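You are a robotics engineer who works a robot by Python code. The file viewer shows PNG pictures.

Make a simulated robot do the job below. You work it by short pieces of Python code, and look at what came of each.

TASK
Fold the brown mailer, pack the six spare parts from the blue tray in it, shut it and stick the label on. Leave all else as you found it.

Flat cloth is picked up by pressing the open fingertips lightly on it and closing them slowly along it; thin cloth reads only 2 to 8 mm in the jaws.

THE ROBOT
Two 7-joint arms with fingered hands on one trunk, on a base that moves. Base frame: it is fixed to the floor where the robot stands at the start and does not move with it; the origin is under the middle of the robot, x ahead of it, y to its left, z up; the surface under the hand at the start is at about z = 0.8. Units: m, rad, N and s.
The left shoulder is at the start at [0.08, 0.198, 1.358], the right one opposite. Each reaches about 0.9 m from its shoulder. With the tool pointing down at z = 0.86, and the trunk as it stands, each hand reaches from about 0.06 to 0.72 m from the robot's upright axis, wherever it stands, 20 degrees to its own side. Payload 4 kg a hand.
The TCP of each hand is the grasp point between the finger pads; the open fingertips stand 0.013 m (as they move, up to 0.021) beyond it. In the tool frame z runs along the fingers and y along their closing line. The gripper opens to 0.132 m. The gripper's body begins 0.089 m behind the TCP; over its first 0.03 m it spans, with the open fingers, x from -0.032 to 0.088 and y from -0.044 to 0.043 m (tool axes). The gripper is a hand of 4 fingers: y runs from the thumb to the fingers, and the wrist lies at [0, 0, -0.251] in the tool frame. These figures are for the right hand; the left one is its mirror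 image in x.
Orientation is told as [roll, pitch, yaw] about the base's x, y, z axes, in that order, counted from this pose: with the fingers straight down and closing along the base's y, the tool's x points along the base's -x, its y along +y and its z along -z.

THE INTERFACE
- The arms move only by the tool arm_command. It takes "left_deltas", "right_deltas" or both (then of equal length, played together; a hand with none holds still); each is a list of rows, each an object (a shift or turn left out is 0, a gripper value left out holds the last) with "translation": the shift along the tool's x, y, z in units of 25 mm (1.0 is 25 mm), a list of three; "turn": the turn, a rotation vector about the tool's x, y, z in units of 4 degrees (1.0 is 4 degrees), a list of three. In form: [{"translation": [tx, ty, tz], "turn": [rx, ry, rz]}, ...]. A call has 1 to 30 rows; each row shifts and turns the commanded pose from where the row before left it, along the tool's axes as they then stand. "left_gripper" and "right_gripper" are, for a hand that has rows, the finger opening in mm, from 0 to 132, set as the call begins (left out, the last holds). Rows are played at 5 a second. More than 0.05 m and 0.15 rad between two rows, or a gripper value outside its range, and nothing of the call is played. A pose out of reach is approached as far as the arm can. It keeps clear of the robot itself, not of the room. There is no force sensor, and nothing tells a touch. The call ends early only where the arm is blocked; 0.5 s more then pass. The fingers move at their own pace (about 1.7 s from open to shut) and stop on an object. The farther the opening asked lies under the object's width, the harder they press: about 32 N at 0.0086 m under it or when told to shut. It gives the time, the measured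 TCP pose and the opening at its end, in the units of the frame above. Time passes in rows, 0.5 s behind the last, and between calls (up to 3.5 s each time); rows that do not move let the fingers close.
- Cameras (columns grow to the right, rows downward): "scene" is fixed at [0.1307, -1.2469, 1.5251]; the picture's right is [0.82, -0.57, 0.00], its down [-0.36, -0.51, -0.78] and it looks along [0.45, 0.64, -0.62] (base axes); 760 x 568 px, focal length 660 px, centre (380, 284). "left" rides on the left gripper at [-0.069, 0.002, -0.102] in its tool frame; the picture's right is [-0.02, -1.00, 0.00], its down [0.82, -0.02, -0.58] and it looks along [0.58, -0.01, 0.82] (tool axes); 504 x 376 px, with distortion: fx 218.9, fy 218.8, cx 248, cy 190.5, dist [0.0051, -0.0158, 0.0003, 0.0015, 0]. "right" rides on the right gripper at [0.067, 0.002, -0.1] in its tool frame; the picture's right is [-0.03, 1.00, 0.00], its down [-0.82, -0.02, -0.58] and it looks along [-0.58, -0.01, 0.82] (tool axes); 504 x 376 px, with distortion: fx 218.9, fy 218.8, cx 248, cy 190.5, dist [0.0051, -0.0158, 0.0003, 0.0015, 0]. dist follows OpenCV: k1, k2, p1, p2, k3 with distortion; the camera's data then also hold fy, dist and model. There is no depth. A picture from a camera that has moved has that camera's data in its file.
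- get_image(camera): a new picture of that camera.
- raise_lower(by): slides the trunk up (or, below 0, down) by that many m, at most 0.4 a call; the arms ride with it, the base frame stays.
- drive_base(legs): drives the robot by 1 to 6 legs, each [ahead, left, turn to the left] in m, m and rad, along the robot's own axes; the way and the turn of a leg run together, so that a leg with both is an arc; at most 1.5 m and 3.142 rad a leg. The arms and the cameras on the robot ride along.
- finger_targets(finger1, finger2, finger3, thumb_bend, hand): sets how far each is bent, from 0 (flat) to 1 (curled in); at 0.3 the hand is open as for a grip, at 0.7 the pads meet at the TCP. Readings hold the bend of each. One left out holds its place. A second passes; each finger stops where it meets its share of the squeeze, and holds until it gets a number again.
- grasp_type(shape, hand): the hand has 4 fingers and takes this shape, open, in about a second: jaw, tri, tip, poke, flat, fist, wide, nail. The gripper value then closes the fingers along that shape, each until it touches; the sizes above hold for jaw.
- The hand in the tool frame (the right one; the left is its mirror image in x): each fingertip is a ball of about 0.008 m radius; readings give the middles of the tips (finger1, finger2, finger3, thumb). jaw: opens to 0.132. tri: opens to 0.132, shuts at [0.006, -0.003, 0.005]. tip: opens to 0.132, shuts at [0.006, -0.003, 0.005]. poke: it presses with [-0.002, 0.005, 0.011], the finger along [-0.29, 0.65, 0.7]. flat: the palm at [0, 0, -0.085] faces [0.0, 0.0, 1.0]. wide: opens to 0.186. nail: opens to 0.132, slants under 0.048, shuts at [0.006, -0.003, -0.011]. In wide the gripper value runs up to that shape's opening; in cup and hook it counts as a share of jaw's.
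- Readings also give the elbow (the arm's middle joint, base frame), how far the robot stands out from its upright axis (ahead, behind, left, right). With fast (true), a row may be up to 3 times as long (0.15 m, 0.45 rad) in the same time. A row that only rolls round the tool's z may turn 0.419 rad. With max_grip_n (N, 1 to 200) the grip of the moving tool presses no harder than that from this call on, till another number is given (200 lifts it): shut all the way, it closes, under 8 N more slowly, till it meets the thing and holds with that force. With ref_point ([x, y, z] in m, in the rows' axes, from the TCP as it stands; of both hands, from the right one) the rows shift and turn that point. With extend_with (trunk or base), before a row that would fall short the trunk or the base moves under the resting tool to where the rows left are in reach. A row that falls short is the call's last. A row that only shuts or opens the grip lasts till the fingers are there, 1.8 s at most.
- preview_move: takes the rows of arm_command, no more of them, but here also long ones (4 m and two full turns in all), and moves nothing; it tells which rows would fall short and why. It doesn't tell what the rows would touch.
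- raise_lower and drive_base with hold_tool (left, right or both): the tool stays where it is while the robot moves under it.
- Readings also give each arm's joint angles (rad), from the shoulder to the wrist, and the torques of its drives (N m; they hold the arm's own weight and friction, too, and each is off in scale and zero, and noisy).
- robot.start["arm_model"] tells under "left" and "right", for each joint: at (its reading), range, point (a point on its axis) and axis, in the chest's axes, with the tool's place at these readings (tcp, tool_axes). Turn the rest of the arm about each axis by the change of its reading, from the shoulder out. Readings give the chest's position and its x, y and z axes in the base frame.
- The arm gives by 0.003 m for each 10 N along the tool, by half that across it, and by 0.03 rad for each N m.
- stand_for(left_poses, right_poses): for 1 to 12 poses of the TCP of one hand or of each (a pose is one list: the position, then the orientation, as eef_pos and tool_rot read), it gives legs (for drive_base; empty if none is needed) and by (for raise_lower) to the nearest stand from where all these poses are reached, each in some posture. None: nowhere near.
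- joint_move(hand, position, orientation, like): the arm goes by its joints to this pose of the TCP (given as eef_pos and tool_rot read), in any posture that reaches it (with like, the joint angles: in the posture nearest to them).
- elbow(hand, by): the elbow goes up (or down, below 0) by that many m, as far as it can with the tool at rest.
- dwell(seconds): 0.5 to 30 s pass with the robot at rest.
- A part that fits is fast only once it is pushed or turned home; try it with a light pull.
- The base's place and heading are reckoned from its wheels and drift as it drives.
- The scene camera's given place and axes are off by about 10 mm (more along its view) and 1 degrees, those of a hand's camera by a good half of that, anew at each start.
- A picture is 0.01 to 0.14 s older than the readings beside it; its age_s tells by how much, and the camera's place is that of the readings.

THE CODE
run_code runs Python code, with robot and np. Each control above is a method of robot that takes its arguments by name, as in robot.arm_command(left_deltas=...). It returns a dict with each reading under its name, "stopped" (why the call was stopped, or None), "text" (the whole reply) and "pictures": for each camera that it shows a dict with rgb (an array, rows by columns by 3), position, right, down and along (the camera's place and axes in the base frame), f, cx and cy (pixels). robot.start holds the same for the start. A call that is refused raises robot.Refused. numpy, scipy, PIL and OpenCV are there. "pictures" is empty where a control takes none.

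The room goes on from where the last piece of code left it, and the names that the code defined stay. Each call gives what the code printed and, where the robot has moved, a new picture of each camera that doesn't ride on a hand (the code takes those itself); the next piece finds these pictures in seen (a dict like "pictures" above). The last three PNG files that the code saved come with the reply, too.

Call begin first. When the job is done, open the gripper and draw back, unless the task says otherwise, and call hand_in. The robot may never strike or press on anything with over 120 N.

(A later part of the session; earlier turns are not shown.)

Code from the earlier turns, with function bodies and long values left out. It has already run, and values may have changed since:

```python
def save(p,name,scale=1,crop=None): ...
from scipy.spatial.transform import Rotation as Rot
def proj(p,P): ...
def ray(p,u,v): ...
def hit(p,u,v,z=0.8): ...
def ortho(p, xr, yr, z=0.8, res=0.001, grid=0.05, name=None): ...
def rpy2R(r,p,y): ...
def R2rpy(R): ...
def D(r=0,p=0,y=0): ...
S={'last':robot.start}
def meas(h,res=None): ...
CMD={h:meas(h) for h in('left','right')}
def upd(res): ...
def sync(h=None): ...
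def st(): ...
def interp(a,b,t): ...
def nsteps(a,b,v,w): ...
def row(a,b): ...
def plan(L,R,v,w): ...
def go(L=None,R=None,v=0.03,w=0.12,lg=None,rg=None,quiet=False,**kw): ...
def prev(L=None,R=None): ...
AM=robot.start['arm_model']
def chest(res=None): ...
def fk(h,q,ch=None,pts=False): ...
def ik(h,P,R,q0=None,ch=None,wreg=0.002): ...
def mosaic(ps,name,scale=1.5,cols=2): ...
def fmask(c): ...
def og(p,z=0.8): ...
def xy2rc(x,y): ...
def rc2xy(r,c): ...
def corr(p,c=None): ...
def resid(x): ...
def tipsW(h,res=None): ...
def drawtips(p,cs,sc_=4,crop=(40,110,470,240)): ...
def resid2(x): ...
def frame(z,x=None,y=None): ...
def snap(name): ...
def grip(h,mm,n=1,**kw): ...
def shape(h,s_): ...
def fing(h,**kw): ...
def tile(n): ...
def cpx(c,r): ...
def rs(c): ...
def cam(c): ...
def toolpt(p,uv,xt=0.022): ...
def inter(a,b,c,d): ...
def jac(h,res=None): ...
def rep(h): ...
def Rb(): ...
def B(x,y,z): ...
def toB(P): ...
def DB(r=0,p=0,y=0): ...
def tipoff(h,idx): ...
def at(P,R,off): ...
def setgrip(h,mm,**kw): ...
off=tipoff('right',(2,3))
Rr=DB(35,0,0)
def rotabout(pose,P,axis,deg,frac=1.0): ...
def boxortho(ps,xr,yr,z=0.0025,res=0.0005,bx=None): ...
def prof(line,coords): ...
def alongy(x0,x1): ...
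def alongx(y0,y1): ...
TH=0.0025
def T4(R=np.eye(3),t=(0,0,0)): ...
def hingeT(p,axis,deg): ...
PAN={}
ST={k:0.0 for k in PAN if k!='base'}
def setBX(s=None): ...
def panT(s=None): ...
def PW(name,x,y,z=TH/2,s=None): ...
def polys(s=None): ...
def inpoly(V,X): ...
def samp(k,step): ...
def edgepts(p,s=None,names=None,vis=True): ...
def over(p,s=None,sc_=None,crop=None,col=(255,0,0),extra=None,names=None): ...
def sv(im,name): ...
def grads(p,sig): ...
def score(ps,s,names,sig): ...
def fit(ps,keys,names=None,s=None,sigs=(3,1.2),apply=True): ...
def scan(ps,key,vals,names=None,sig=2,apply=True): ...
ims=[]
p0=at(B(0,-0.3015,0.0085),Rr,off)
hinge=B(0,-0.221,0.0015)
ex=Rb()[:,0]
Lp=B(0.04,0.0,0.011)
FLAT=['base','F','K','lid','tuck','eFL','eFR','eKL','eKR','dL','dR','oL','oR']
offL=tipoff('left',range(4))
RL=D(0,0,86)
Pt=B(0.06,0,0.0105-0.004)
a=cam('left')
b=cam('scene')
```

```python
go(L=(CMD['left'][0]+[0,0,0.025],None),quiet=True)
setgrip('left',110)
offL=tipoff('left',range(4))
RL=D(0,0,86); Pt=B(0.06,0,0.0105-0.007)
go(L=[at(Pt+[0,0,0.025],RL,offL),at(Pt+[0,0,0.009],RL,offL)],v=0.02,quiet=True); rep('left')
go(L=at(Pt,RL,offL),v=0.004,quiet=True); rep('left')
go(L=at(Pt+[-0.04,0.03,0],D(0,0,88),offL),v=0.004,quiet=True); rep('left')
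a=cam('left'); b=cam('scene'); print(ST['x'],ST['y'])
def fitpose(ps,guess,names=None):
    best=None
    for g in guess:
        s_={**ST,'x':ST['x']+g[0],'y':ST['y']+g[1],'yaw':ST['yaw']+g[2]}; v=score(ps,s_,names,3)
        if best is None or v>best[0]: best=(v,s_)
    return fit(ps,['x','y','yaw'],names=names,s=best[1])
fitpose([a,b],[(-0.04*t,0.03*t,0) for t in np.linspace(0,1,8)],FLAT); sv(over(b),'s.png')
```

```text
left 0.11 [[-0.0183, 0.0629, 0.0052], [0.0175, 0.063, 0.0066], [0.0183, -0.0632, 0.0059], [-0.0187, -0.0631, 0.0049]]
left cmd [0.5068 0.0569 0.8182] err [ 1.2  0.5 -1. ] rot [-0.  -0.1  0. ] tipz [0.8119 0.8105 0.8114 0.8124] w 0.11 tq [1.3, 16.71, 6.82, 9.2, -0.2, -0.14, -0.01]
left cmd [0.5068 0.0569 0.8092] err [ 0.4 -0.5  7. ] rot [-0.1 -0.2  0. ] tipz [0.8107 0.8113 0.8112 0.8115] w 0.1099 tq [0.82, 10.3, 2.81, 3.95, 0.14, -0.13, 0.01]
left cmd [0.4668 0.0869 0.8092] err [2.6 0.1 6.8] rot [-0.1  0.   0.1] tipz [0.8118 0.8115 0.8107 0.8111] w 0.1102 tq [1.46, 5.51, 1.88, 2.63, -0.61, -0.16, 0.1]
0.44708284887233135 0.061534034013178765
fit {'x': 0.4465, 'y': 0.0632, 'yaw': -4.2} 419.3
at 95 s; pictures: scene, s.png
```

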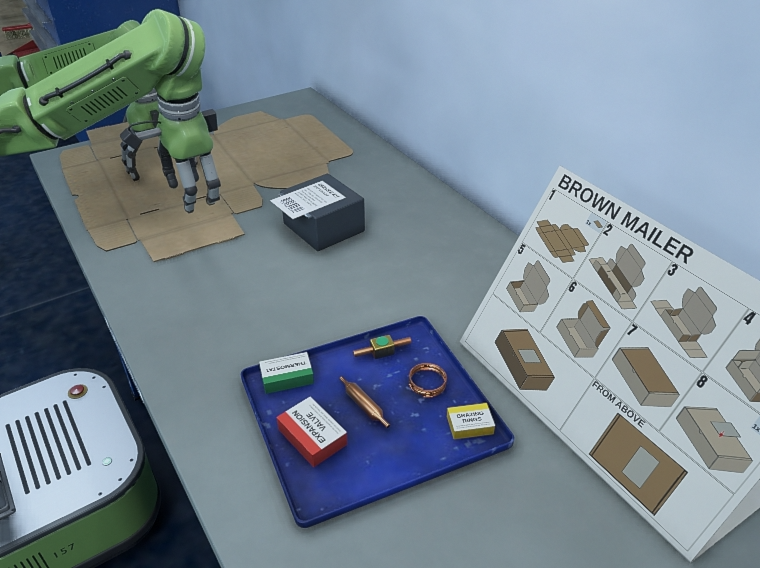

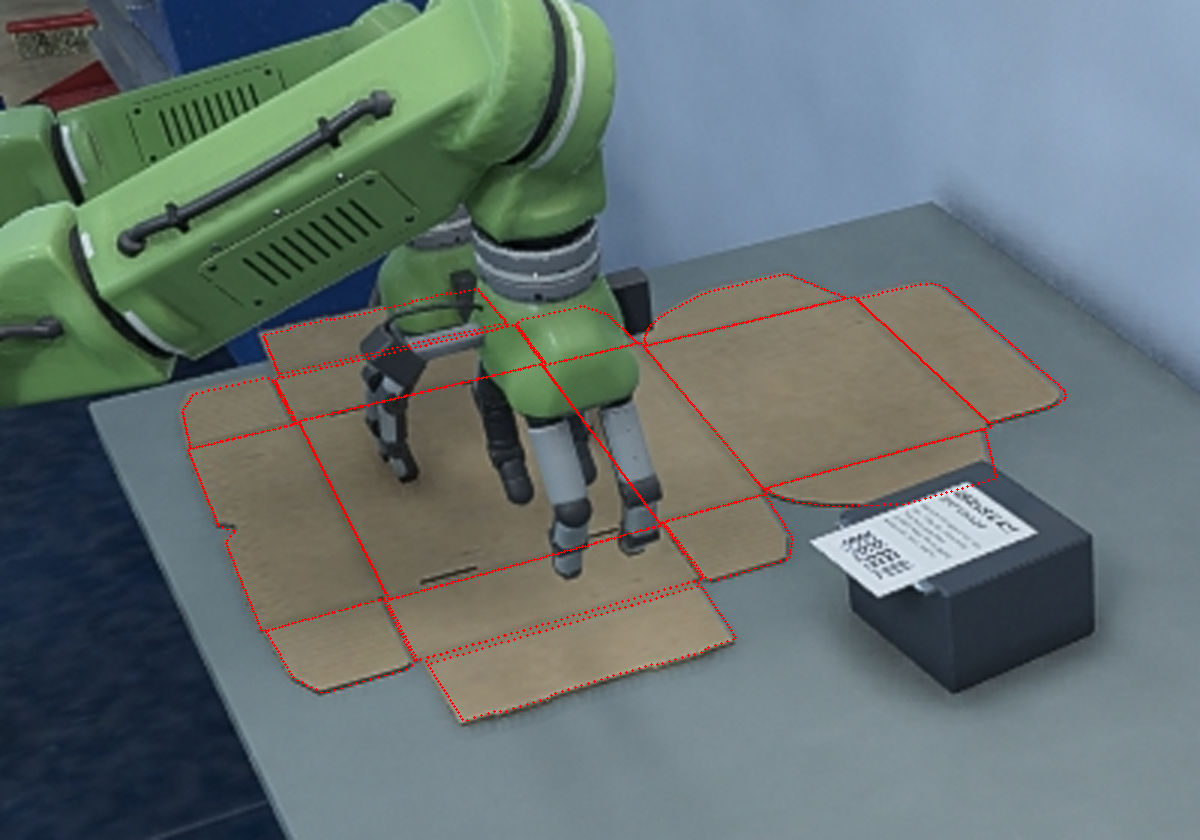

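```python
go(L=(CMD['left'][0]+[0,0,0.10],None),lg=60,quiet=True)
def chz(dz=0,dx=0,dy=0):
    c,Rc=chest(); return c+np.array([dx,dy,dz]),Rc
def ikpath(h,poses,q0=None,ch=None,v=0.03,w=0.15,start=None):
    q=np.array(S['last'][h+'_joint angles']) if q0 is None else q0; cur=start or fk(h,q,ch); out=[]
    for tg in poses:
        n=nsteps(cur,tg,v,w); worst=0
        for j in range(n):
            P,R=interp(cur,tg,(j+1)/n); q,e=ik(h,P,R,q,ch); worst=max(worst,e)
        cur=tg; out.append((np.round(q,2).tolist(),round(worst,4)))
    return out
for ysign in(1,-1):
  for dz in (-0.15,-0.25):
    Rp=frame([0.35,-0.94,0],y=[0,0,ysign])
    print(ysign,dz,ikpath('left',[(np.array([0.42,0.40,0.95]),frame([0.2,-0.5,-0.8],y=[0,-0.8*ysign,0.5*ysign])),(np.array([0.44,0.40,0.802]),Rp),(np.array([0.46,0.342,0.802]),Rp),(np.array([0.30,0.437,0.802]),Rp)],ch=chz(dz)))
for dz in (-0.15,-0.25):
    print(ik('right',np.array([0.45,-0.25,0.95]),D(10,-25,0),ch=chz(dz)))
print(S['last']['chest position'])
```

```text
1 -0.15 [([0.87, -0.19, 1.64, 0.49, 2.54, 2.84, -0.2], np.float64(0.0338)), ([1.02, 1.11, -0.26, 0.05, 2.84, 2.84, -0.56], np.float64(0.0323)), ([0.91, 1.14, -0.32, 0.05, 2.84, 2.84, -0.58], np.float64(0.0491)), ([1.3, 1.18, -0.43, 0.05, 2.67, 2.84, -0.74], np.float64(0.0396))]
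1 -0.25 [([0.9, -0.19, 1.64, 0.73, 2.73, 2.84, 0.02], np.float64(0.08)), ([0.97, 0.25, 1.13, 0.05, 2.84, 2.84, -0.13], np.float64(0.096)), ([0.86, 0.09, 1.33, 0.05, 2.84, 2.84, -0.08], np.float64(0.0994)), ([1.3, -0.28, 1.64, 0.05, 2.84, 2.84, -0.23], np.float64(0.1193))]
-1 -0.15 [([0.84, -0.35, 1.64, 0.74, 2.71, 2.67, -2.98], np.float64(0.0573)), ([0.96, 0.29, 0.72, 0.41, 2.84, 2.84, -2.98], np.float64(0.1059)), ([0.85, 0.18, 0.83, 0.44, 2.84, 2.84, -2.98], np.float64(0.1061)), ([1.28, -0.12, 1.24, 0.21, 2.84, 2.84, -2.98], np.float64(0.1335))]
-1 -0.25 [([0.9, -0.24, 1.64, 0.84, 2.75, 2.84, -2.98], np.float64(0.0833)), ([0.96, 0.14, 1.32, 0.05, 2.84, 2.84, -2.98], np.float64(0.1083)), ([0.85, 0.04, 1.43, 0.05, 2.84, 2.84, -2.98], np.float64(0.1077)), ([1.26, -0.22, 1.64, 0.05, 2.84, 2.84, -2.98], np.float64(0.1389))]
(array([ 0.34783431, -0.53188311,  1.28530113,  1.68408152,  2.2226883 ,
        2.83389611,  0.13869278]), np.float64(2.191327347201611e-05))
(array([ 0.36286063, -0.62801124,  1.63806   ,  1.54805849,  2.25715615,
        2.84234   ,  0.17634949]), np.float64(0.026874114946472863))
[0.0025, -0.0003, 1.3581]
at 96 s; pictures: scene
```

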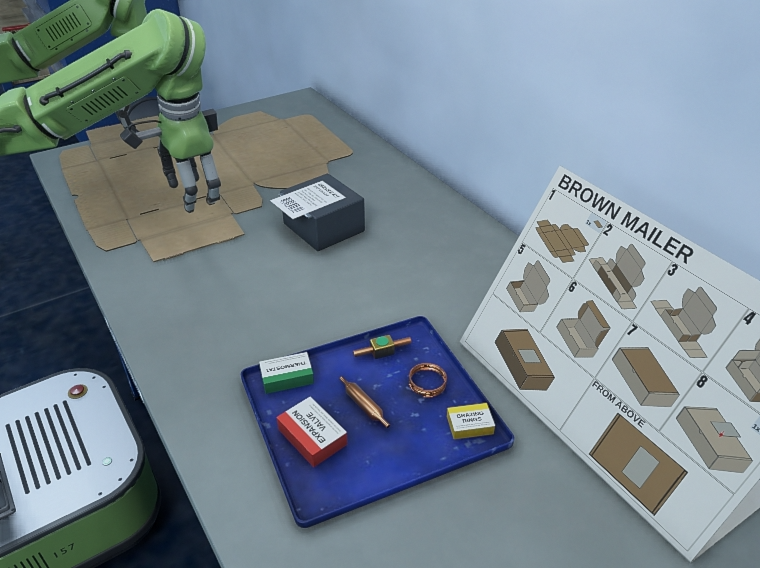

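```python
for dz in (-0.15,-0.2):
    Rp=frame([0.35,-0.94,0],y=[0,0,1]); ch=chz(dz,-0.15,0.2)
    print(dz,ikpath('left',[(np.array([0.36,0.45,0.93]),frame([0.35,-0.5,-0.7],y=[0,-0.8,0.5])),(np.array([0.44,0.40,0.802]),Rp),(np.array([0.46,0.342,0.802]),Rp),(np.array([0.30,0.437,0.802]),Rp)],ch=ch))
go(L=([0.45,0.15,0.93],D(0,0,45)),R=([0.45,-0.25,0.95],D(10,-25,0)),quiet=True)
r_=upd(robot.drive_base(legs=[[-0.15,0,0],[0,0.2,0]])); sync(); print(r_['robot x, y, heading'],r_['chest position']); st()
a=cam('left'); b=cam('scene'); c=cam('right'); sv(over(a),'l.png'); sv(over(c),'r.png')
```

```text
-0.15 [([0.51, -0.06, 0.81, 1.54, 2.74, 2.79, 0.42], np.float64(0.0)), ([0.5, 0.97, -0.21, 0.57, 2.84, 2.84, -0.12], np.float64(0.1411)), ([0.37, 0.87, -0.21, 0.89, 2.84, 2.84, 0.12], np.float64(0.1629)), ([0.76, 1.15, -0.43, 0.05, 2.84, 2.84, -0.66], np.float64(0.153))]
-0.2 [([0.51, -0.16, 1.2, 1.28, 2.7, 2.84, 0.39], np.float64(0.0)), ([0.49, 1.15, -0.21, 0.31, 2.84, 2.84, -0.2], np.float64(0.1376)), ([0.33, 0.87, -0.21, 1.07, 2.84, 2.84, 0.31], np.float64(0.1581)), ([0.72, 1.22, -0.43, 0.05, 2.84, 2.84, -0.6], np.float64(0.151))]
[-0.151, 0.2027, 0.001] [-0.1516, 0.2021, 1.361]
left [0.2963 0.3537 0.9279] rpy [ 0.1 -0.2 45.6] err mm [0. 0. 0.] deg [0. 0. 0.] grip 0.06 q [-0.13 -0.32  0.98  1.34  2.05  2.64 -1.74]
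right [ 0.2978 -0.0443  0.9501] rpy [ 10.1 -25.    0.5] err mm [0. 0. 0.] deg [0. 0. 0.] grip 0.0491 q [ 0.35 -0.5   0.74  1.83  2.73  2.12  0.55]
at 101 s; pictures: scene, l.png, r.png
```

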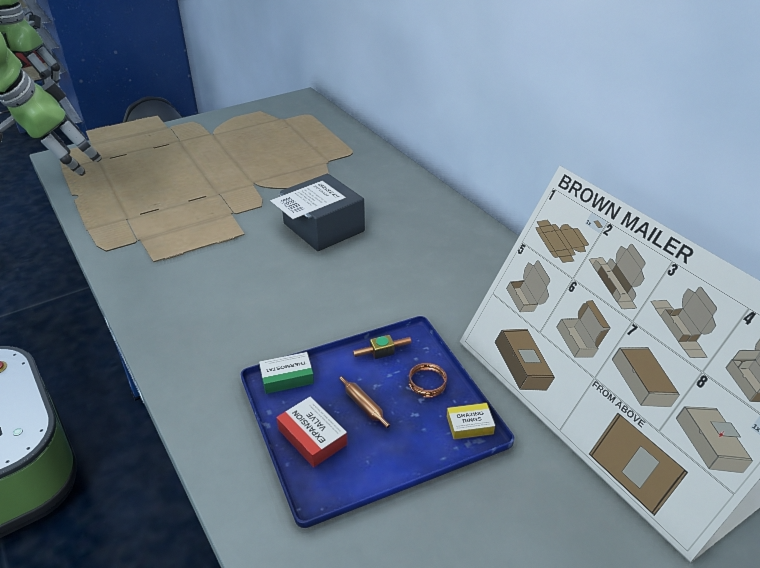

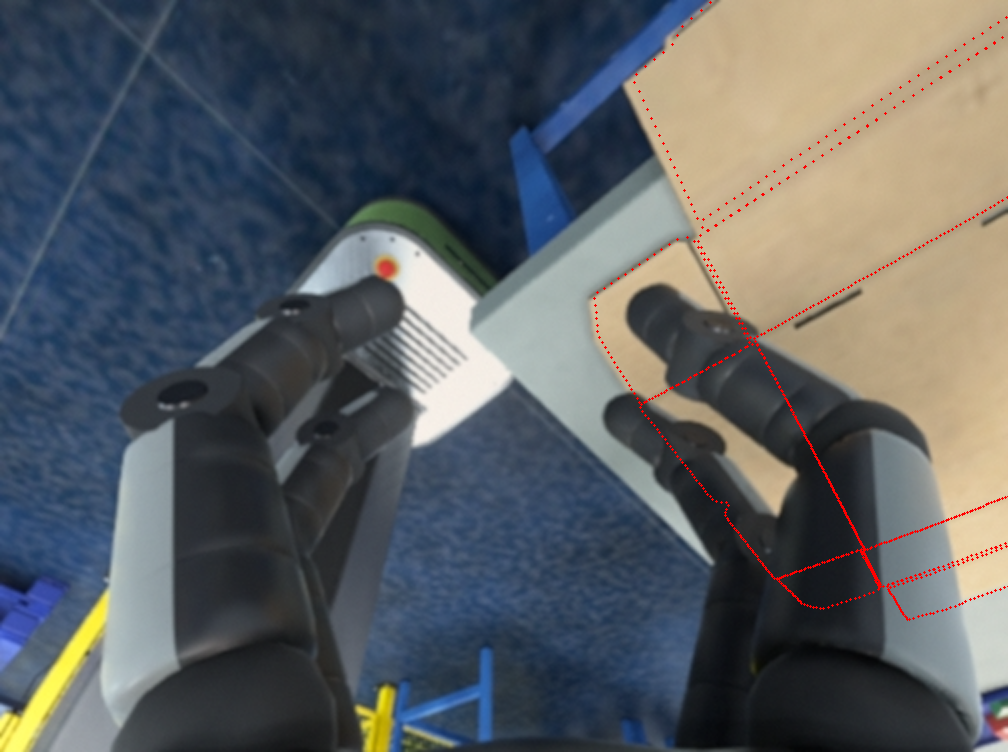

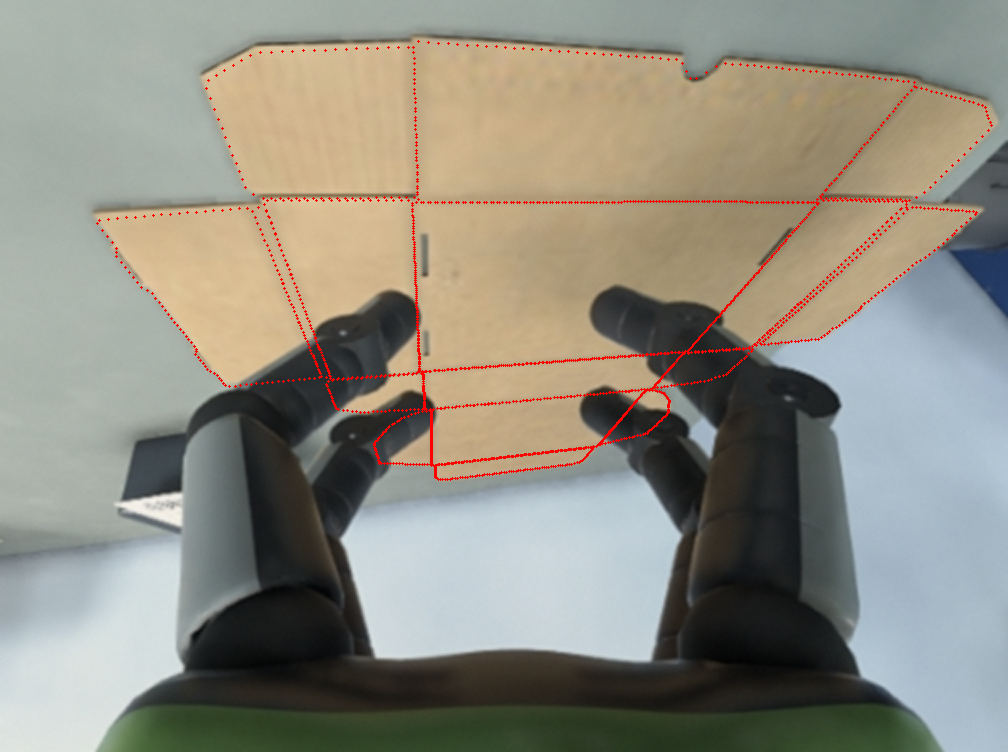

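```python
rng=np.random.default_rng(0)
def margin(h,q):
    rg=np.array(AM[h]['range']); return np.minimum(q-rg[:,0],rg[:,1]-q)
def ikall(h,P,R,ch=None,n=14):
    rg=np.array(AM[h]['range']); out=[]
    for i in range(n):
        q0=np.r_[0,0.2,0.7,0.9,rng.uniform(-2.5,2.5),(-1)**i*2.0,rng.uniform(-2.8,2.8)]
        q,e=ik(h,np.array(P),R,q0,ch,wreg=0.0005)
        if e<0.002 and not any(np.abs(q-o)[4:].max()<0.8 for o in out): out.append(q)
    return out
for h,P,R in [('left',[0.3,0.35,0.93],D(0,0,90)),('left',[0.3,0.35,0.93],D(0,0,0)),('left',[0.3,0.35,0.93],D(0,0,180)),('right',[0.3,-0.05,0.93],D(0,0,0)),('right',[0.3,-0.05,0.93],D(0,0,90)),('right',[0.3,-0.05,0.93],D(0,0,-90))]:
    print(h,np.round(np.degrees(R2rpy(R))),[np.round(q,2).tolist() for q in ikall(h,P,R,chz(-0.1))])
for ys in (1,-1):
    Rp=frame([0.35,-0.94,0],y=[0,0,ys])
    for P in ([0.46,0.342,0.802],[0.30,0.437,0.802]):
        print(ys,P,[np.round(q,2).tolist() for q in ikall('left',P,Rp,chz(-0.2))])
```

```text
left [ 0.  0. 90.] [[-0.14, -0.47, 1.59, 0.93, 1.86, 2.84, -1.15], [-0.14, -0.49, 1.64, 0.89, 1.21, -2.77, -1.8]]
left [0. 0. 0.] [[-0.14, -0.49, 1.64, 0.89, 1.21, -2.77, 2.92], [-0.14, -0.49, 1.64, 0.89, 1.93, 2.77, -2.65]]
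left [  0.   0. 180.] [[-0.14, -0.47, 1.59, 0.93, 1.86, 2.84, 0.42], [-0.14, -0.49, 1.64, 0.89, 1.21, -2.77, -0.23]]
right [0. 0. 0.] [[0.15, -0.48, 1.6, 0.94, 1.86, 2.84, 0.15], [0.15, -0.48, 1.6, 0.94, 1.28, -2.84, -0.44]]
right [ 0.  0. 90.] [[0.15, -0.48, 1.6, 0.94, 1.86, 2.84, -1.42], [0.15, -0.48, 1.6, 0.94, 1.28, -2.84, -2.01]]
right [  0.   0. -90.] [[0.15, -0.48, 1.6, 0.94, 1.86, 2.84, 1.72], [0.15, -0.5, 1.64, 0.9, 1.22, -2.78, 1.07]]
1 [0.46, 0.342, 0.802] [[0.37, 0.36, 0.26, 0.79, -2.21, 1.94, 0.77], [0.37, 0.38, 0.21, 0.83, 2.2, -1.94, -1.09]]
1 [0.3, 0.437, 0.802] [[0.76, -0.06, 0.49, 1.08, -2.66, 2.6, 0.44], [0.76, -0.06, 0.5, 1.07, 2.61, -2.6, -0.57]]
-1 [0.46, 0.342, 0.802] [[0.37, 0.26, 0.62, 0.41, 2.2, -1.94, 1.93], [0.37, 0.34, 0.3, 0.75, -2.21, 1.94, -2.38]]
-1 [0.3, 0.437, 0.802] [[0.76, 0.01, 0.32, 1.21, -2.65, 2.6, -2.67], [0.76, -0.23, 1.03, 0.55, 2.52, -2.58, 2.37]]
at 101 s; pictures: none, as the robot has not moved
```

```python
def jmove(h,P,R,like=None):
    a=dict(hand=h,position=[float(x) for x in P],orientation=[float(x) for x in R2rpy(R)])
    if like is not None: a['like']=[float(x) for x in like]
    try: upd(robot.joint_move(**a))
    except robot.Refused as e: print('refused',e); return False
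    CMD[h]=(np.array(P,float),R); st(); return True
def negq(h,P,R,ch=None):
    c=[q for q in ikall(h,P,R,ch) if q[5]<0]; c.sort(key=lambda q:-margin(h,q)[4:].min()); return c[0] if c else None
P=[0.36,0.50,0.98]; R=frame([0.5,-0.4,-0.7],y=[0,-0.8,0.5]); q=negq('left',P,R); print(np.round(q,2))
jmove('left',P,R,q)
P=[0.36,-0.05,1.0]; R=D(15,-35,0); q=negq('right',P,R); print(np.round(q,2))
jmove('right',P,R,q)
```

```text
[ 0.59 -0.18  0.63  1.58  1.45 -2.14 -1.03]
left [0.3606 0.5013 0.9794] rpy [  34.4   26.5 -161.9] err mm [ 0.6  1.3 -0.6] deg [ 0.   0.  -0.1] grip 0.0599 q [ 0.6  -0.25  0.79  1.49  1.46 -2.14 -1.04]
right [ 0.2972 -0.0448  0.9506] rpy [ 10.1 -25.    0.4] err mm [-0.6 -0.5  0.5] deg [ 0.1  0.  -0.1] grip 0.0491 q [ 0.35 -0.53  0.81  1.81  2.72  2.14  0.55]
[ 0.4  -0.54  1.07  1.55  1.1  -1.95 -1.28]
left [0.3604 0.4991 0.981 ] rpy [  34.4   26.5 -161.9] err mm [ 0.4 -0.9  1. ] deg [ 0.   0.  -0.1] grip 0.0599 q [ 0.6  -0.22  0.72  1.52  1.45 -2.13 -1.05]
right [ 0.361  -0.0496  1.    ] rpy [ 15.1 -35.   -0.3] err mm [1.  0.4 0. ] deg [ 0.1  0.  -0.3] grip 0.0491 q [ 0.39 -0.5   0.99  1.59  1.1  -1.94 -1.28]
at 112 s; pictures: scene
```

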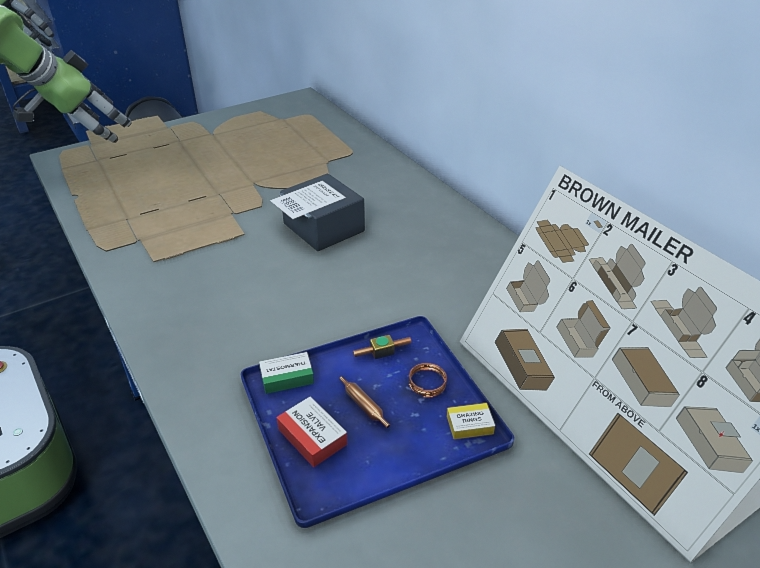

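```python
def trunk(by):
    r_=upd(robot.raise_lower(by=by,hold_tool='both')); print('chest',r_['chest position']); sync()
trunk(-0.17)
Rp=frame([0.35,-0.94,0],y=[0,0,1])
W=[([0.40,0.46,0.88],frame([0.4,-0.8,-0.35],y=[0,-0.4,0.9])),([0.435,0.42,0.802],Rp)]
t=prev(L=W+[([0.46,0.345,0.802],Rp),([0.30,0.44,0.802],Rp)])
if 'every row' in t:
    go(L=W,lg=60)
    a=cam('left'); c=cam('right'); b=cam('scene'); fit([a,c],['x','y','yaw'],names=FLAT); fit([a,b,c],['oL','iL'],names=['oL','iL']); sv(over(a),'l.png'); print(PW('iL',0,0.298))
```

```text
chest [-0.1515, 0.2016, 1.3172]
left hand would fall short: row 2, 3, 4 (row 2: the arm is stretched; short by 0.042 m and 0.192 rad; another posture of the arm reaches the last pose; with extend_with the robot looks for a place from which the rows are in reach)
left fingertips at the last pose, as now bent (base frame): [[0.284, 0.429, 0.839], [0.318, 0.441, 0.84], [0.318, 0.441, 0.764], [0.284, 0.429, 0.764]]
at 116 s; pictures: scene
```

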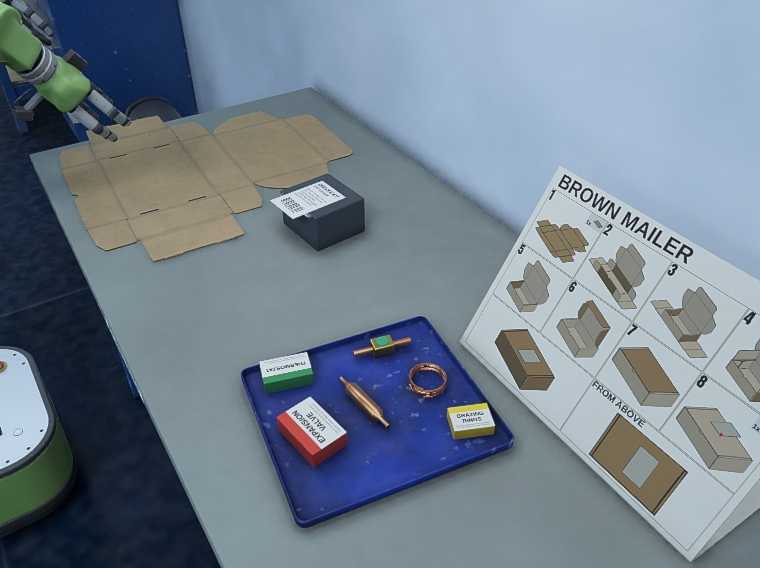

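```python
print(S['last']['text'][:300]); print(S['last']['stopped']); st()
go(L=([0.40,0.48,0.96],frame([0.4,-0.8,-0.35],y=[0,-0.4,0.9])),R=([0.40,-0.05,1.04],D(15,-45,0)))
r_=upd(robot.raise_lower(by=-0.13)); sync(); print(r_['chest position']); st()
```

```text
clock: 115.6
left_eef_pos: [0.361, 0.4995, 0.9817]
left_tool_rot: [0.6, 0.463, -2.825]
left_grip_width: 0.0599
left_shape: jaw
left_bend: [0.52, 0.52, 0.52, 0.51]
left_fingertips: [[-0.0187, 0.0368, 0.0051], [0.0182, 0.0382, 0.005], [0.0186, -0.0377, 0.0051], [-0.0182, -0.0388, 0.0053]]
left_joint a
None
left [0.361  0.4995 0.9817] rpy [  34.4   26.5 -161.9] err mm [0. 0. 0.] deg [0. 0. 0.] grip 0.0599 q [ 0.6  -0.18  0.75  1.59  1.57 -2.3  -0.85]
right [ 0.3611 -0.0505  1.0017] rpy [ 15.1 -35.   -0.3] err mm [0. 0. 0.] deg [0. 0. 0.] grip 0.0491 q [ 0.39 -0.46  1.06  1.62  1.2  -2.12 -1.12]
left [0.3981 0.4817 0.96  ] rpy [  68.3    9.7 -157.2] err mm [-1.9  1.7  0. ] deg [ 0.  -0.   0.1] grip 0.0599 q [ 0.67  0.14  0.57  1.    2.05 -2.29 -0.86]
right [ 0.3981 -0.0509  1.04  ] rpy [ 15.2 -44.9  -0.2] err mm [-1.9 -0.9  0. ] deg [ 0.1  0.1 -0.1] grip 0.0491 q [ 0.39 -0.39  1.    1.66  1.16 -1.95 -1.23]
[-0.1507, 0.2014, 1.1874]
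left [0.399  0.4819 0.8309] rpy [  68.3    9.7 -157.3] err mm [0. 0. 0.] deg [0. 0. 0.] grip 0.0599 q [ 0.66  0.14  0.56  1.01  2.05 -2.29 -0.86]
right [ 0.3984 -0.0509  0.9096] rpy [ 15.2 -44.9  -0.2] err mm [0. 0. 0.] deg [0. 0. 0.] grip 0.0491 q [ 0.39 -0.38  0.99  1.66  1.16 -1.95 -1.23]
at 119 s; pictures: scene
```

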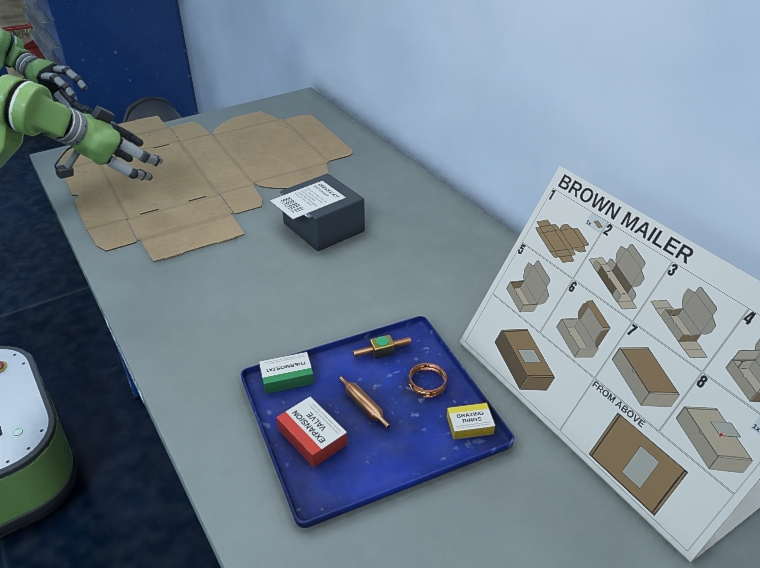

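```python
W=[([0.435,0.42,0.802],Rp)]
t=prev(L=W+[([0.46,0.345,0.802],Rp),([0.30,0.44,0.802],Rp)])
if 'every row' in t:
    go(L=W,R=([0.42,-0.08,0.96],D(15,-45,0)))
    a=cam('left'); c=cam('right'); b=cam('scene'); fit([a,c],['x','y','yaw'],names=FLAT); fit([a,b,c],['oL','iL'],names=['oL','iL']); sv(over(a),'l.png'); print(PW('iL',0,0.298))
```

```text
every row is in reach
left fingertips at the last pose, as now bent (base frame): [[0.285, 0.428, 0.839], [0.318, 0.441, 0.84], [0.318, 0.441, 0.764], [0.285, 0.428, 0.764]]
left [0.4354 0.4192 0.8019] rpy [ 9.020e+01  1.000e-01 -1.595e+02] err mm [ 0.4 -0.8 -0.1] deg [-0.2 -0.2  0.1] grip 0.0599 q [ 0.54  0.47  0.22  0.57  2.28 -2.18 -1.13]
right [ 0.4206 -0.0801  0.9606] rpy [ 14.9 -45.3   0.1] err mm [ 0.6 -0.1  0.6] deg [-0.1 -0.3 -0. ] grip 0.0491 q [ 0.45 -0.24  1.09  1.5   1.27 -2.09 -1.15]
fit {'x': 0.4475, 'y': 0.0682, 'yaw': -4.4} 791.6
fit {'oL': -3.8, 'iL': 7.3} 313.2
[0.47041061 0.36496686 0.80004557]
at 122 s; pictures: scene, l.png
```

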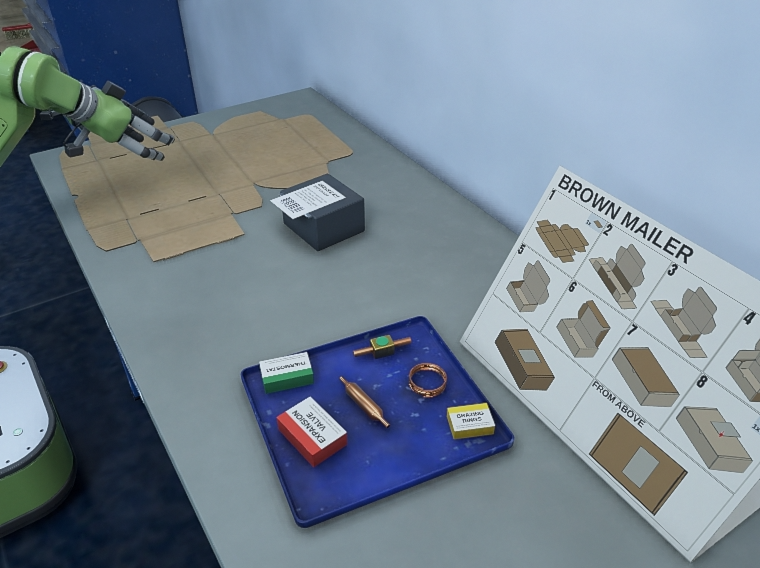

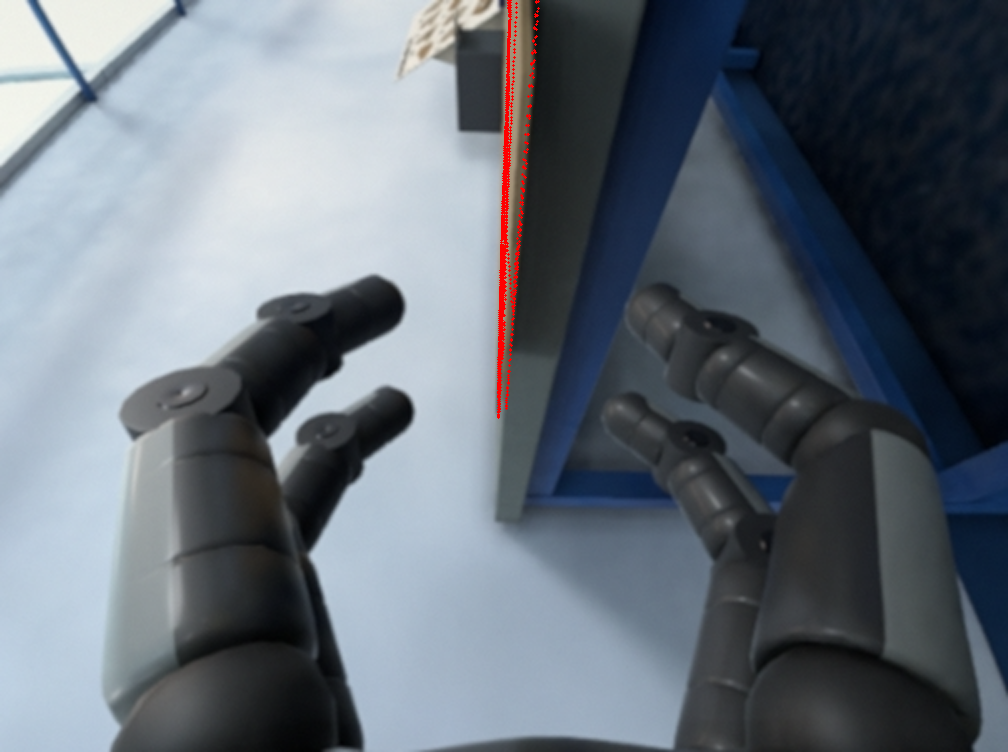

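```python
ST.update(oL=0,iL=0)
go(L=([0.462,0.350,0.8015],Rp),v=0.015,lg=40)
setgrip('left',0,max_grip_n=20); rep('left')
g0=CMD['left']; c0=np.array([ST['x'],ST['y'],0.8]); yaw0=ST['yaw']
def carried(g0,c0,yaw0,x,y,yaw):
    Q=Rot.from_euler('z',yaw-yaw0,degrees=True).as_matrix(); return (np.array([x,y,0.8])+Q@(g0[0]-c0),Q@g0[1])
go(L=carried(g0,c0,yaw0,0.41,0.095,-3.5),v=0.008)
c=cam('right'); b=cam('scene'); ST.update(x=0.41,y=0.095,yaw=-3.5)
fitpose([b,c],[(0,0,0),(0.003,0,-2),(0.01,0,-4),(0.02,-0.01,-4)],FLAT); sv(over(b),'s.png')
```

```text
left [0.4624 0.3498 0.8022] rpy [ 9.020e+01  1.000e-01 -1.596e+02] err mm [ 0.4 -0.2  0.7] deg [-0.2 -0.2  0. ] grip 0.0416 q [ 0.39  0.42  0.23  0.64  2.21 -1.97 -1.21]
right [ 0.4202 -0.0821  0.9599] rpy [ 14.9 -45.3   0.1] err mm [ 0.2 -2.1 -0.1] deg [-0.1 -0.3 -0. ] grip 0.0491 q [ 0.45 -0.24  1.09  1.51  1.27 -2.09 -1.15]
left 0.0 [[-0.0184, 0.006, 0.0061], [0.018, 0.0063, 0.0049], [0.0176, -0.0064, 0.0048], [-0.0184, -0.0074, 0.0056]]
left cmd [0.462  0.35   0.8015] err [ 0.5 -0.2  0.8] rot [-0.2 -0.2  0.1] tipz [0.8083 0.8087 0.796  0.7949] w 0.0 tq [1.38, 20.66, 6.82, 7.83, 0.79, 0.21, 0.07]
left [0.4196 0.3751 0.8027] rpy [ 8.990e+01 -1.000e-01 -1.584e+02] err mm [-0.4 -1.9  1.2] deg [0.1 0.1 0.3] grip 0.0 q [ 0.48  0.23  0.34  0.79  2.24 -2.06 -1.09]
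right [ 0.4202 -0.0818  0.9599] rpy [ 14.9 -45.3   0.1] err mm [ 0.2 -1.8 -0.1] deg [-0.1 -0.3 -0. ] grip 0.0491 q [ 0.45 -0.24  1.09  1.51  1.27 -2.09 -1.15]
fit {'x': 0.4148, 'y': 0.0911, 'yaw': -2.4} 639.6
at 128 s; pictures: scene, s.png
```

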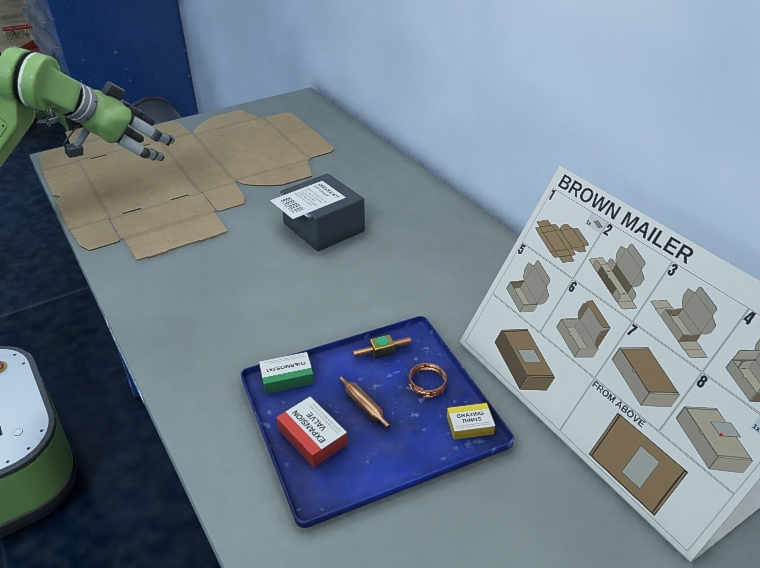

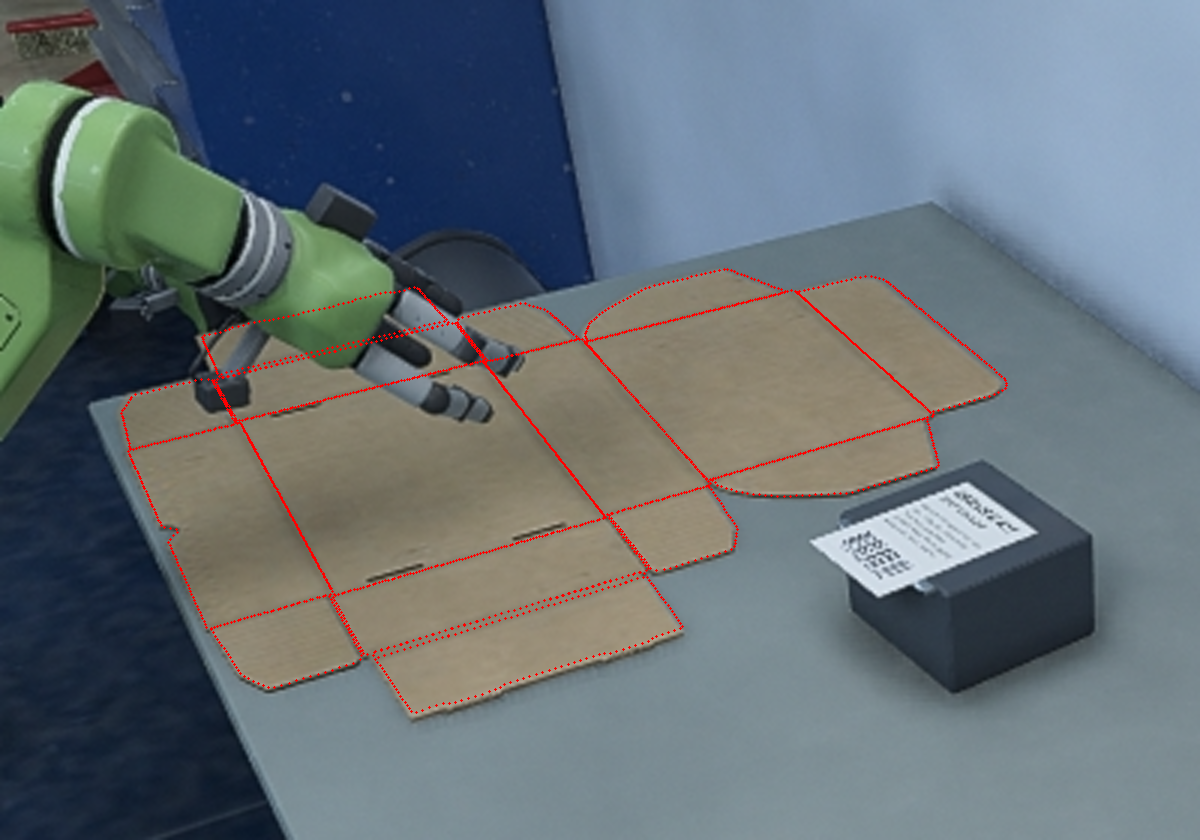

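```python
go(L=carried(g0,c0,yaw0,0.305,0.165,-3.0),R=([0.36,-0.02,0.98],D(10,-40,0)),v=0.01)
c=cam('right'); b=cam('scene'); ST.update(x=0.31,y=0.162,yaw=-1)
fitpose([c],[(0,0,0),(0.003,0,2),(0.01,0,3),(0.02,0,4),(0,0,-2)],FLAT); sv(over(b),'s.png'); sv(over(c),'r.png')
```

```text
left [0.3115 0.4451 0.8022] rpy [ 8.98e+01 -1.00e-01 -1.58e+02] err mm [-1.  -2.   0.7] deg [0.1 0.1 0.1] grip 0.0 q [ 0.76 -0.01  0.48  0.94  2.52 -2.54 -0.73]
right [ 0.3606 -0.0195  0.9798] rpy [ 10.1 -39.9  -0.1] err mm [ 0.6  0.5 -0.2] deg [ 0.1  0.1 -0.1] grip 0.0491 q [ 0.25 -0.5   1.31  1.68  1.18 -2.3  -0.84]
fit {'x': 0.3105, 'y': 0.1582, 'yaw': -0.5} 312.1
at 132 s; pictures: scene, s.png, r.png
```

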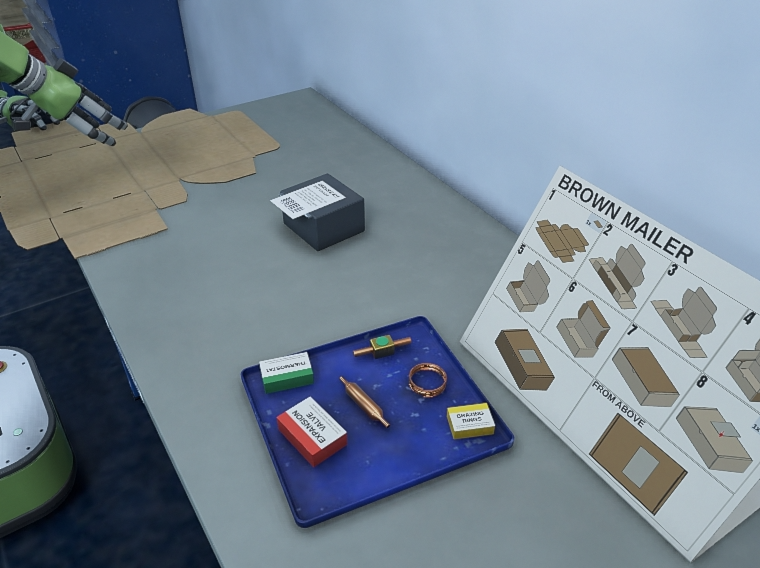

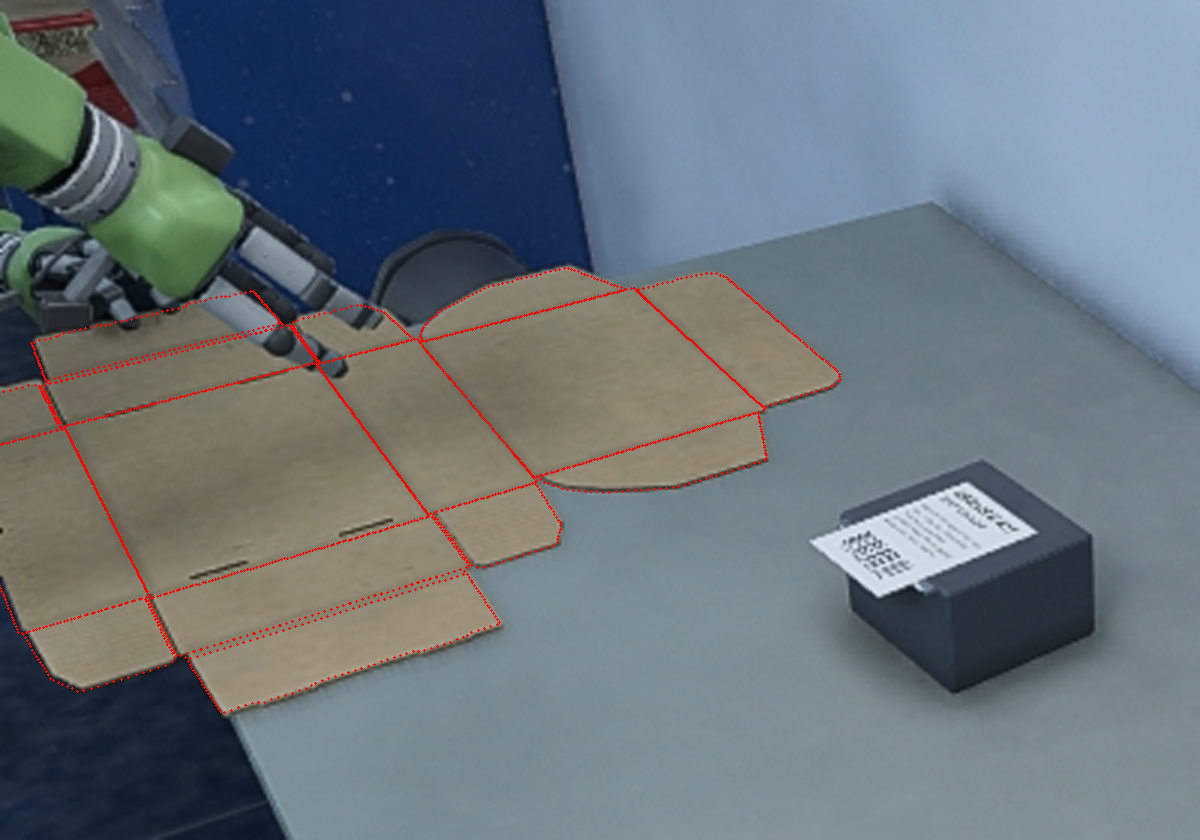

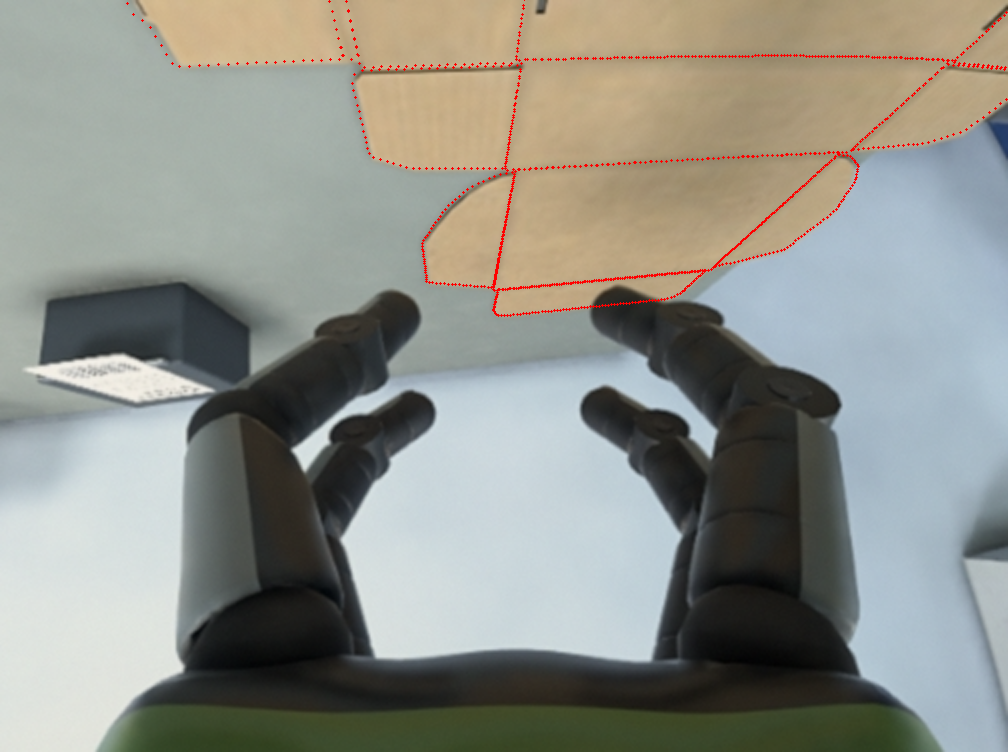

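```python
FT=np.array([[0.005,0.037,-0.040,0.022,-0.008,0.004],[0.015,0.047,-0.042,0.033,-0.011,0.003],[0.042,0.051,-0.046,0.052,-0.013,0.006],[0.074,0.059,-0.048,0.071,-0.017,0.005],[0.087,0.064,-0.052,0.080,-0.022,-0.001],[0.102,0.071,-0.06,0.091,-0.032,-0.013]])
def handsph(h,ty):
    ty=np.broadcast_to(ty,4); out=[]; nm=[]; m=1 if h=='right' else -1
    for i,(sx,sy) in enumerate([(1,1),(-1,1),(-1,-1),(1,-1)]):
        f=[np.interp(ty[i],FT[:,0],FT[:,k]) for k in range(6)]
        J=[(0.03,-0.089),(f[1],f[2]),(f[3],f[4]),(f[0],f[5])]; rad=[0.011,0.0115,0.010,0.008]
        for j in range(3):
            n=(5,3,3)[j]
            for t in np.arange(n)/n:
                out.append([m*sx*0.018,sy*(J[j][0]+(J[j+1][0]-J[j][0])*t),J[j][1]+(J[j+1][1]-J[j][1])*t,rad[j]+(rad[j+1]-rad[j])*t]); nm.append('f%d%s'%(i,'pmd'[j]))
        out.append([m*sx*0.018,sy*f[0],f[5],0.008]); nm.append('f%dT'%i)
    for x in(-0.016,0.016):
        for y in(-0.03,0,0.03):
            for z in(-0.106,-0.125): out.append([x,y,z,0.018]); nm.append('palm')
    for z,r_ in((-0.15,0.035),(-0.18,0.036),(-0.215,0.045),(-0.255,0.055)): out.append([0,0,z,r_]); nm.append('wrist')
    out+=[[m*0.073,0,-0.108,0.019],[m*0.05,0,-0.128,0.012],[-m*0.046,0,-0.135,0.018]]; nm+=['cam','cam','nub']
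    return np.array(out),np.array(nm)
def tipy(h): return np.abs(np.array(S['last'][h+'_fingertips'])[:,1])
def segd(V,X):
    V=np.asarray(V); d=np.full(len(X),9.)
    for i in range(len(V)):
        a,b=V[i-1],V[i]; t=np.clip((X-a)@(b-a)/((b-a)@(b-a)),0,1); d=np.minimum(d,np.linalg.norm(X-a-t[:,None]*(b-a),axis=1))
    return d
def sphW(h,pose,ty=None):
    sp,nm=handsph(h,tipy(h) if ty is None else ty); return sp[:,:3]@pose[1].T+pose[0],sp[:,3],nm
def clear(h,pose,ty=None,s=None,lim=0.012,other=None):
    C,r_,nm=sphW(h,pose,ty); T=panT(s); out={}
    for k in PAN:
        Ti=np.linalg.inv(T[k]); Q=C@Ti[:3,:3].T+Ti[:3,3]; dz=Q[:,2]-TH/2
        d=np.where(inpoly(PAN[k][3],Q[:,:2]),np.abs(dz),np.hypot(segd(PAN[k][3],Q[:,:2]),dz))-r_-TH/2; i=d.argmin()
        if d[i]<lim: out[k]='%s %.0f'%(nm[i],d[i]*1000)
    dx=np.maximum(0.238+0.02*C[:,1]-C[:,0],0); dy=np.maximum(C[:,1]-0.325,0); dz=np.maximum(C[:,2]-0.8,0)+np.maximum(0.76-C[:,2],0)
    d=np.sqrt(dx**2+dy**2+dz**2)-r_; i=d.argmin()
    if d[i]<lim: out['table']='%s %.0f'%(nm[i],d[i]*1000)
    if other is not None:
        o='left' if h=='right' else 'right'; C2,r2,n2=sphW(o,other[0],other[1]); Dm=np.linalg.norm(C[:,None]-C2[None],axis=2)-r_[:,None]-r2[None]; i,j=np.unravel_index(Dm.argmin(),Dm.shape)
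        if Dm[i,j]<0.03: out['hand']='%s-%s %.0f'%(nm[i],n2[j],Dm[i,j]*1000)
    return out
go(lg=50); upd(robot.dwell(seconds=0.5))
P_,R_=CMD['left']; go(L=[(P_-R_[:,2]*0.06,R_),([0.30,0.50,0.90],frame([0.4,-0.7,-0.55],y=[0,-0.6,0.8]))],quiet=True)
go(R=([0.34,-0.05,0.93],D(10,-40,0)),quiet=True)
r_=upd(robot.raise_lower(by=0.10)); sync()
r_=upd(robot.drive_base(legs=[[-0.07,-0.04,0]])); sync(); print(r_['robot x, y, heading'],r_['chest position']); st()
go(L=([0.30,0.36,0.98],frame([0.2,-0.3,-0.9],x=[0,-1,0])),R=([0.27,-0.06,0.96],frame([0.2,0.1,-0.9],x=[0,-1,0])))
a=cam('left'); c=cam('right'); b=cam('scene'); fit([a,c],['x','y','yaw'],names=FLAT); fit([a,c],['oL','iL','F','iR'],names=['oL','iL','F','iR','eFL','eFR'])
sv(over(a),'l.png'); sv(over(c),'r.png')
```

```text
left [0.311  0.4452 0.8024] rpy [  89.8    0.  -158.4] err mm [-1.5 -1.9  0.9] deg [ 0.2  0.1 -0.2] grip 0.0505 q [ 0.76 -0.01  0.49  0.93  2.52 -2.55 -0.72]
right [ 0.3607 -0.0196  0.9798] rpy [ 10.2 -39.9  -0.1] err mm [ 0.7  0.4 -0.2] deg [0.2 0.1 0.1] grip 0.0491 q [ 0.25 -0.5   1.31  1.68  1.18 -2.3  -0.84]
[-0.2219, 0.162, 0.002] [-0.2232, 0.1601, 1.2976]
left [0.2286 0.4587 1.0016] rpy [  54.7   14.1 -160.3] err mm [0. 0. 0.] deg [0. 0. 0.] grip 0.0509 q [ 0.8  -0.27  1.04  1.26  2.36 -2.82 -0.36]
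right [ 0.2684 -0.0911  1.0299] rpy [ 10.2 -40.   -0.2] err mm [0. 0. 0.] deg [0. 0. 0.] grip 0.0491 q [ 0.38 -0.48  1.    1.88  1.2  -2.21 -1.  ]
left [0.3005 0.3602 0.9795] rpy [-13.1  17.9  86. ] err mm [ 0.5  0.2 -0.5] deg [-0.3  0.1  0. ] grip 0.0509 q [ 0.2  -0.12  0.95  1.36  1.53 -2.68 -2.04]
right [ 0.2727 -0.0606  0.9612] rpy [-12.5  -6.4  91.1] err mm [ 2.7 -0.6  1.2] deg [ 0.3  0.1 -0.2] grip 0.0491 q [ 0.15 -0.21  0.88  1.56  1.34 -2.74 -2.03]
fit {'x': 0.3126, 'y': 0.1539, 'yaw': -0.5} 782.7
fit {'oL': 1.2, 'iL': 2.9, 'F': 3.6, 'iR': 5.7} 413.7
at 145 s; pictures: scene, l.png, r.png
```

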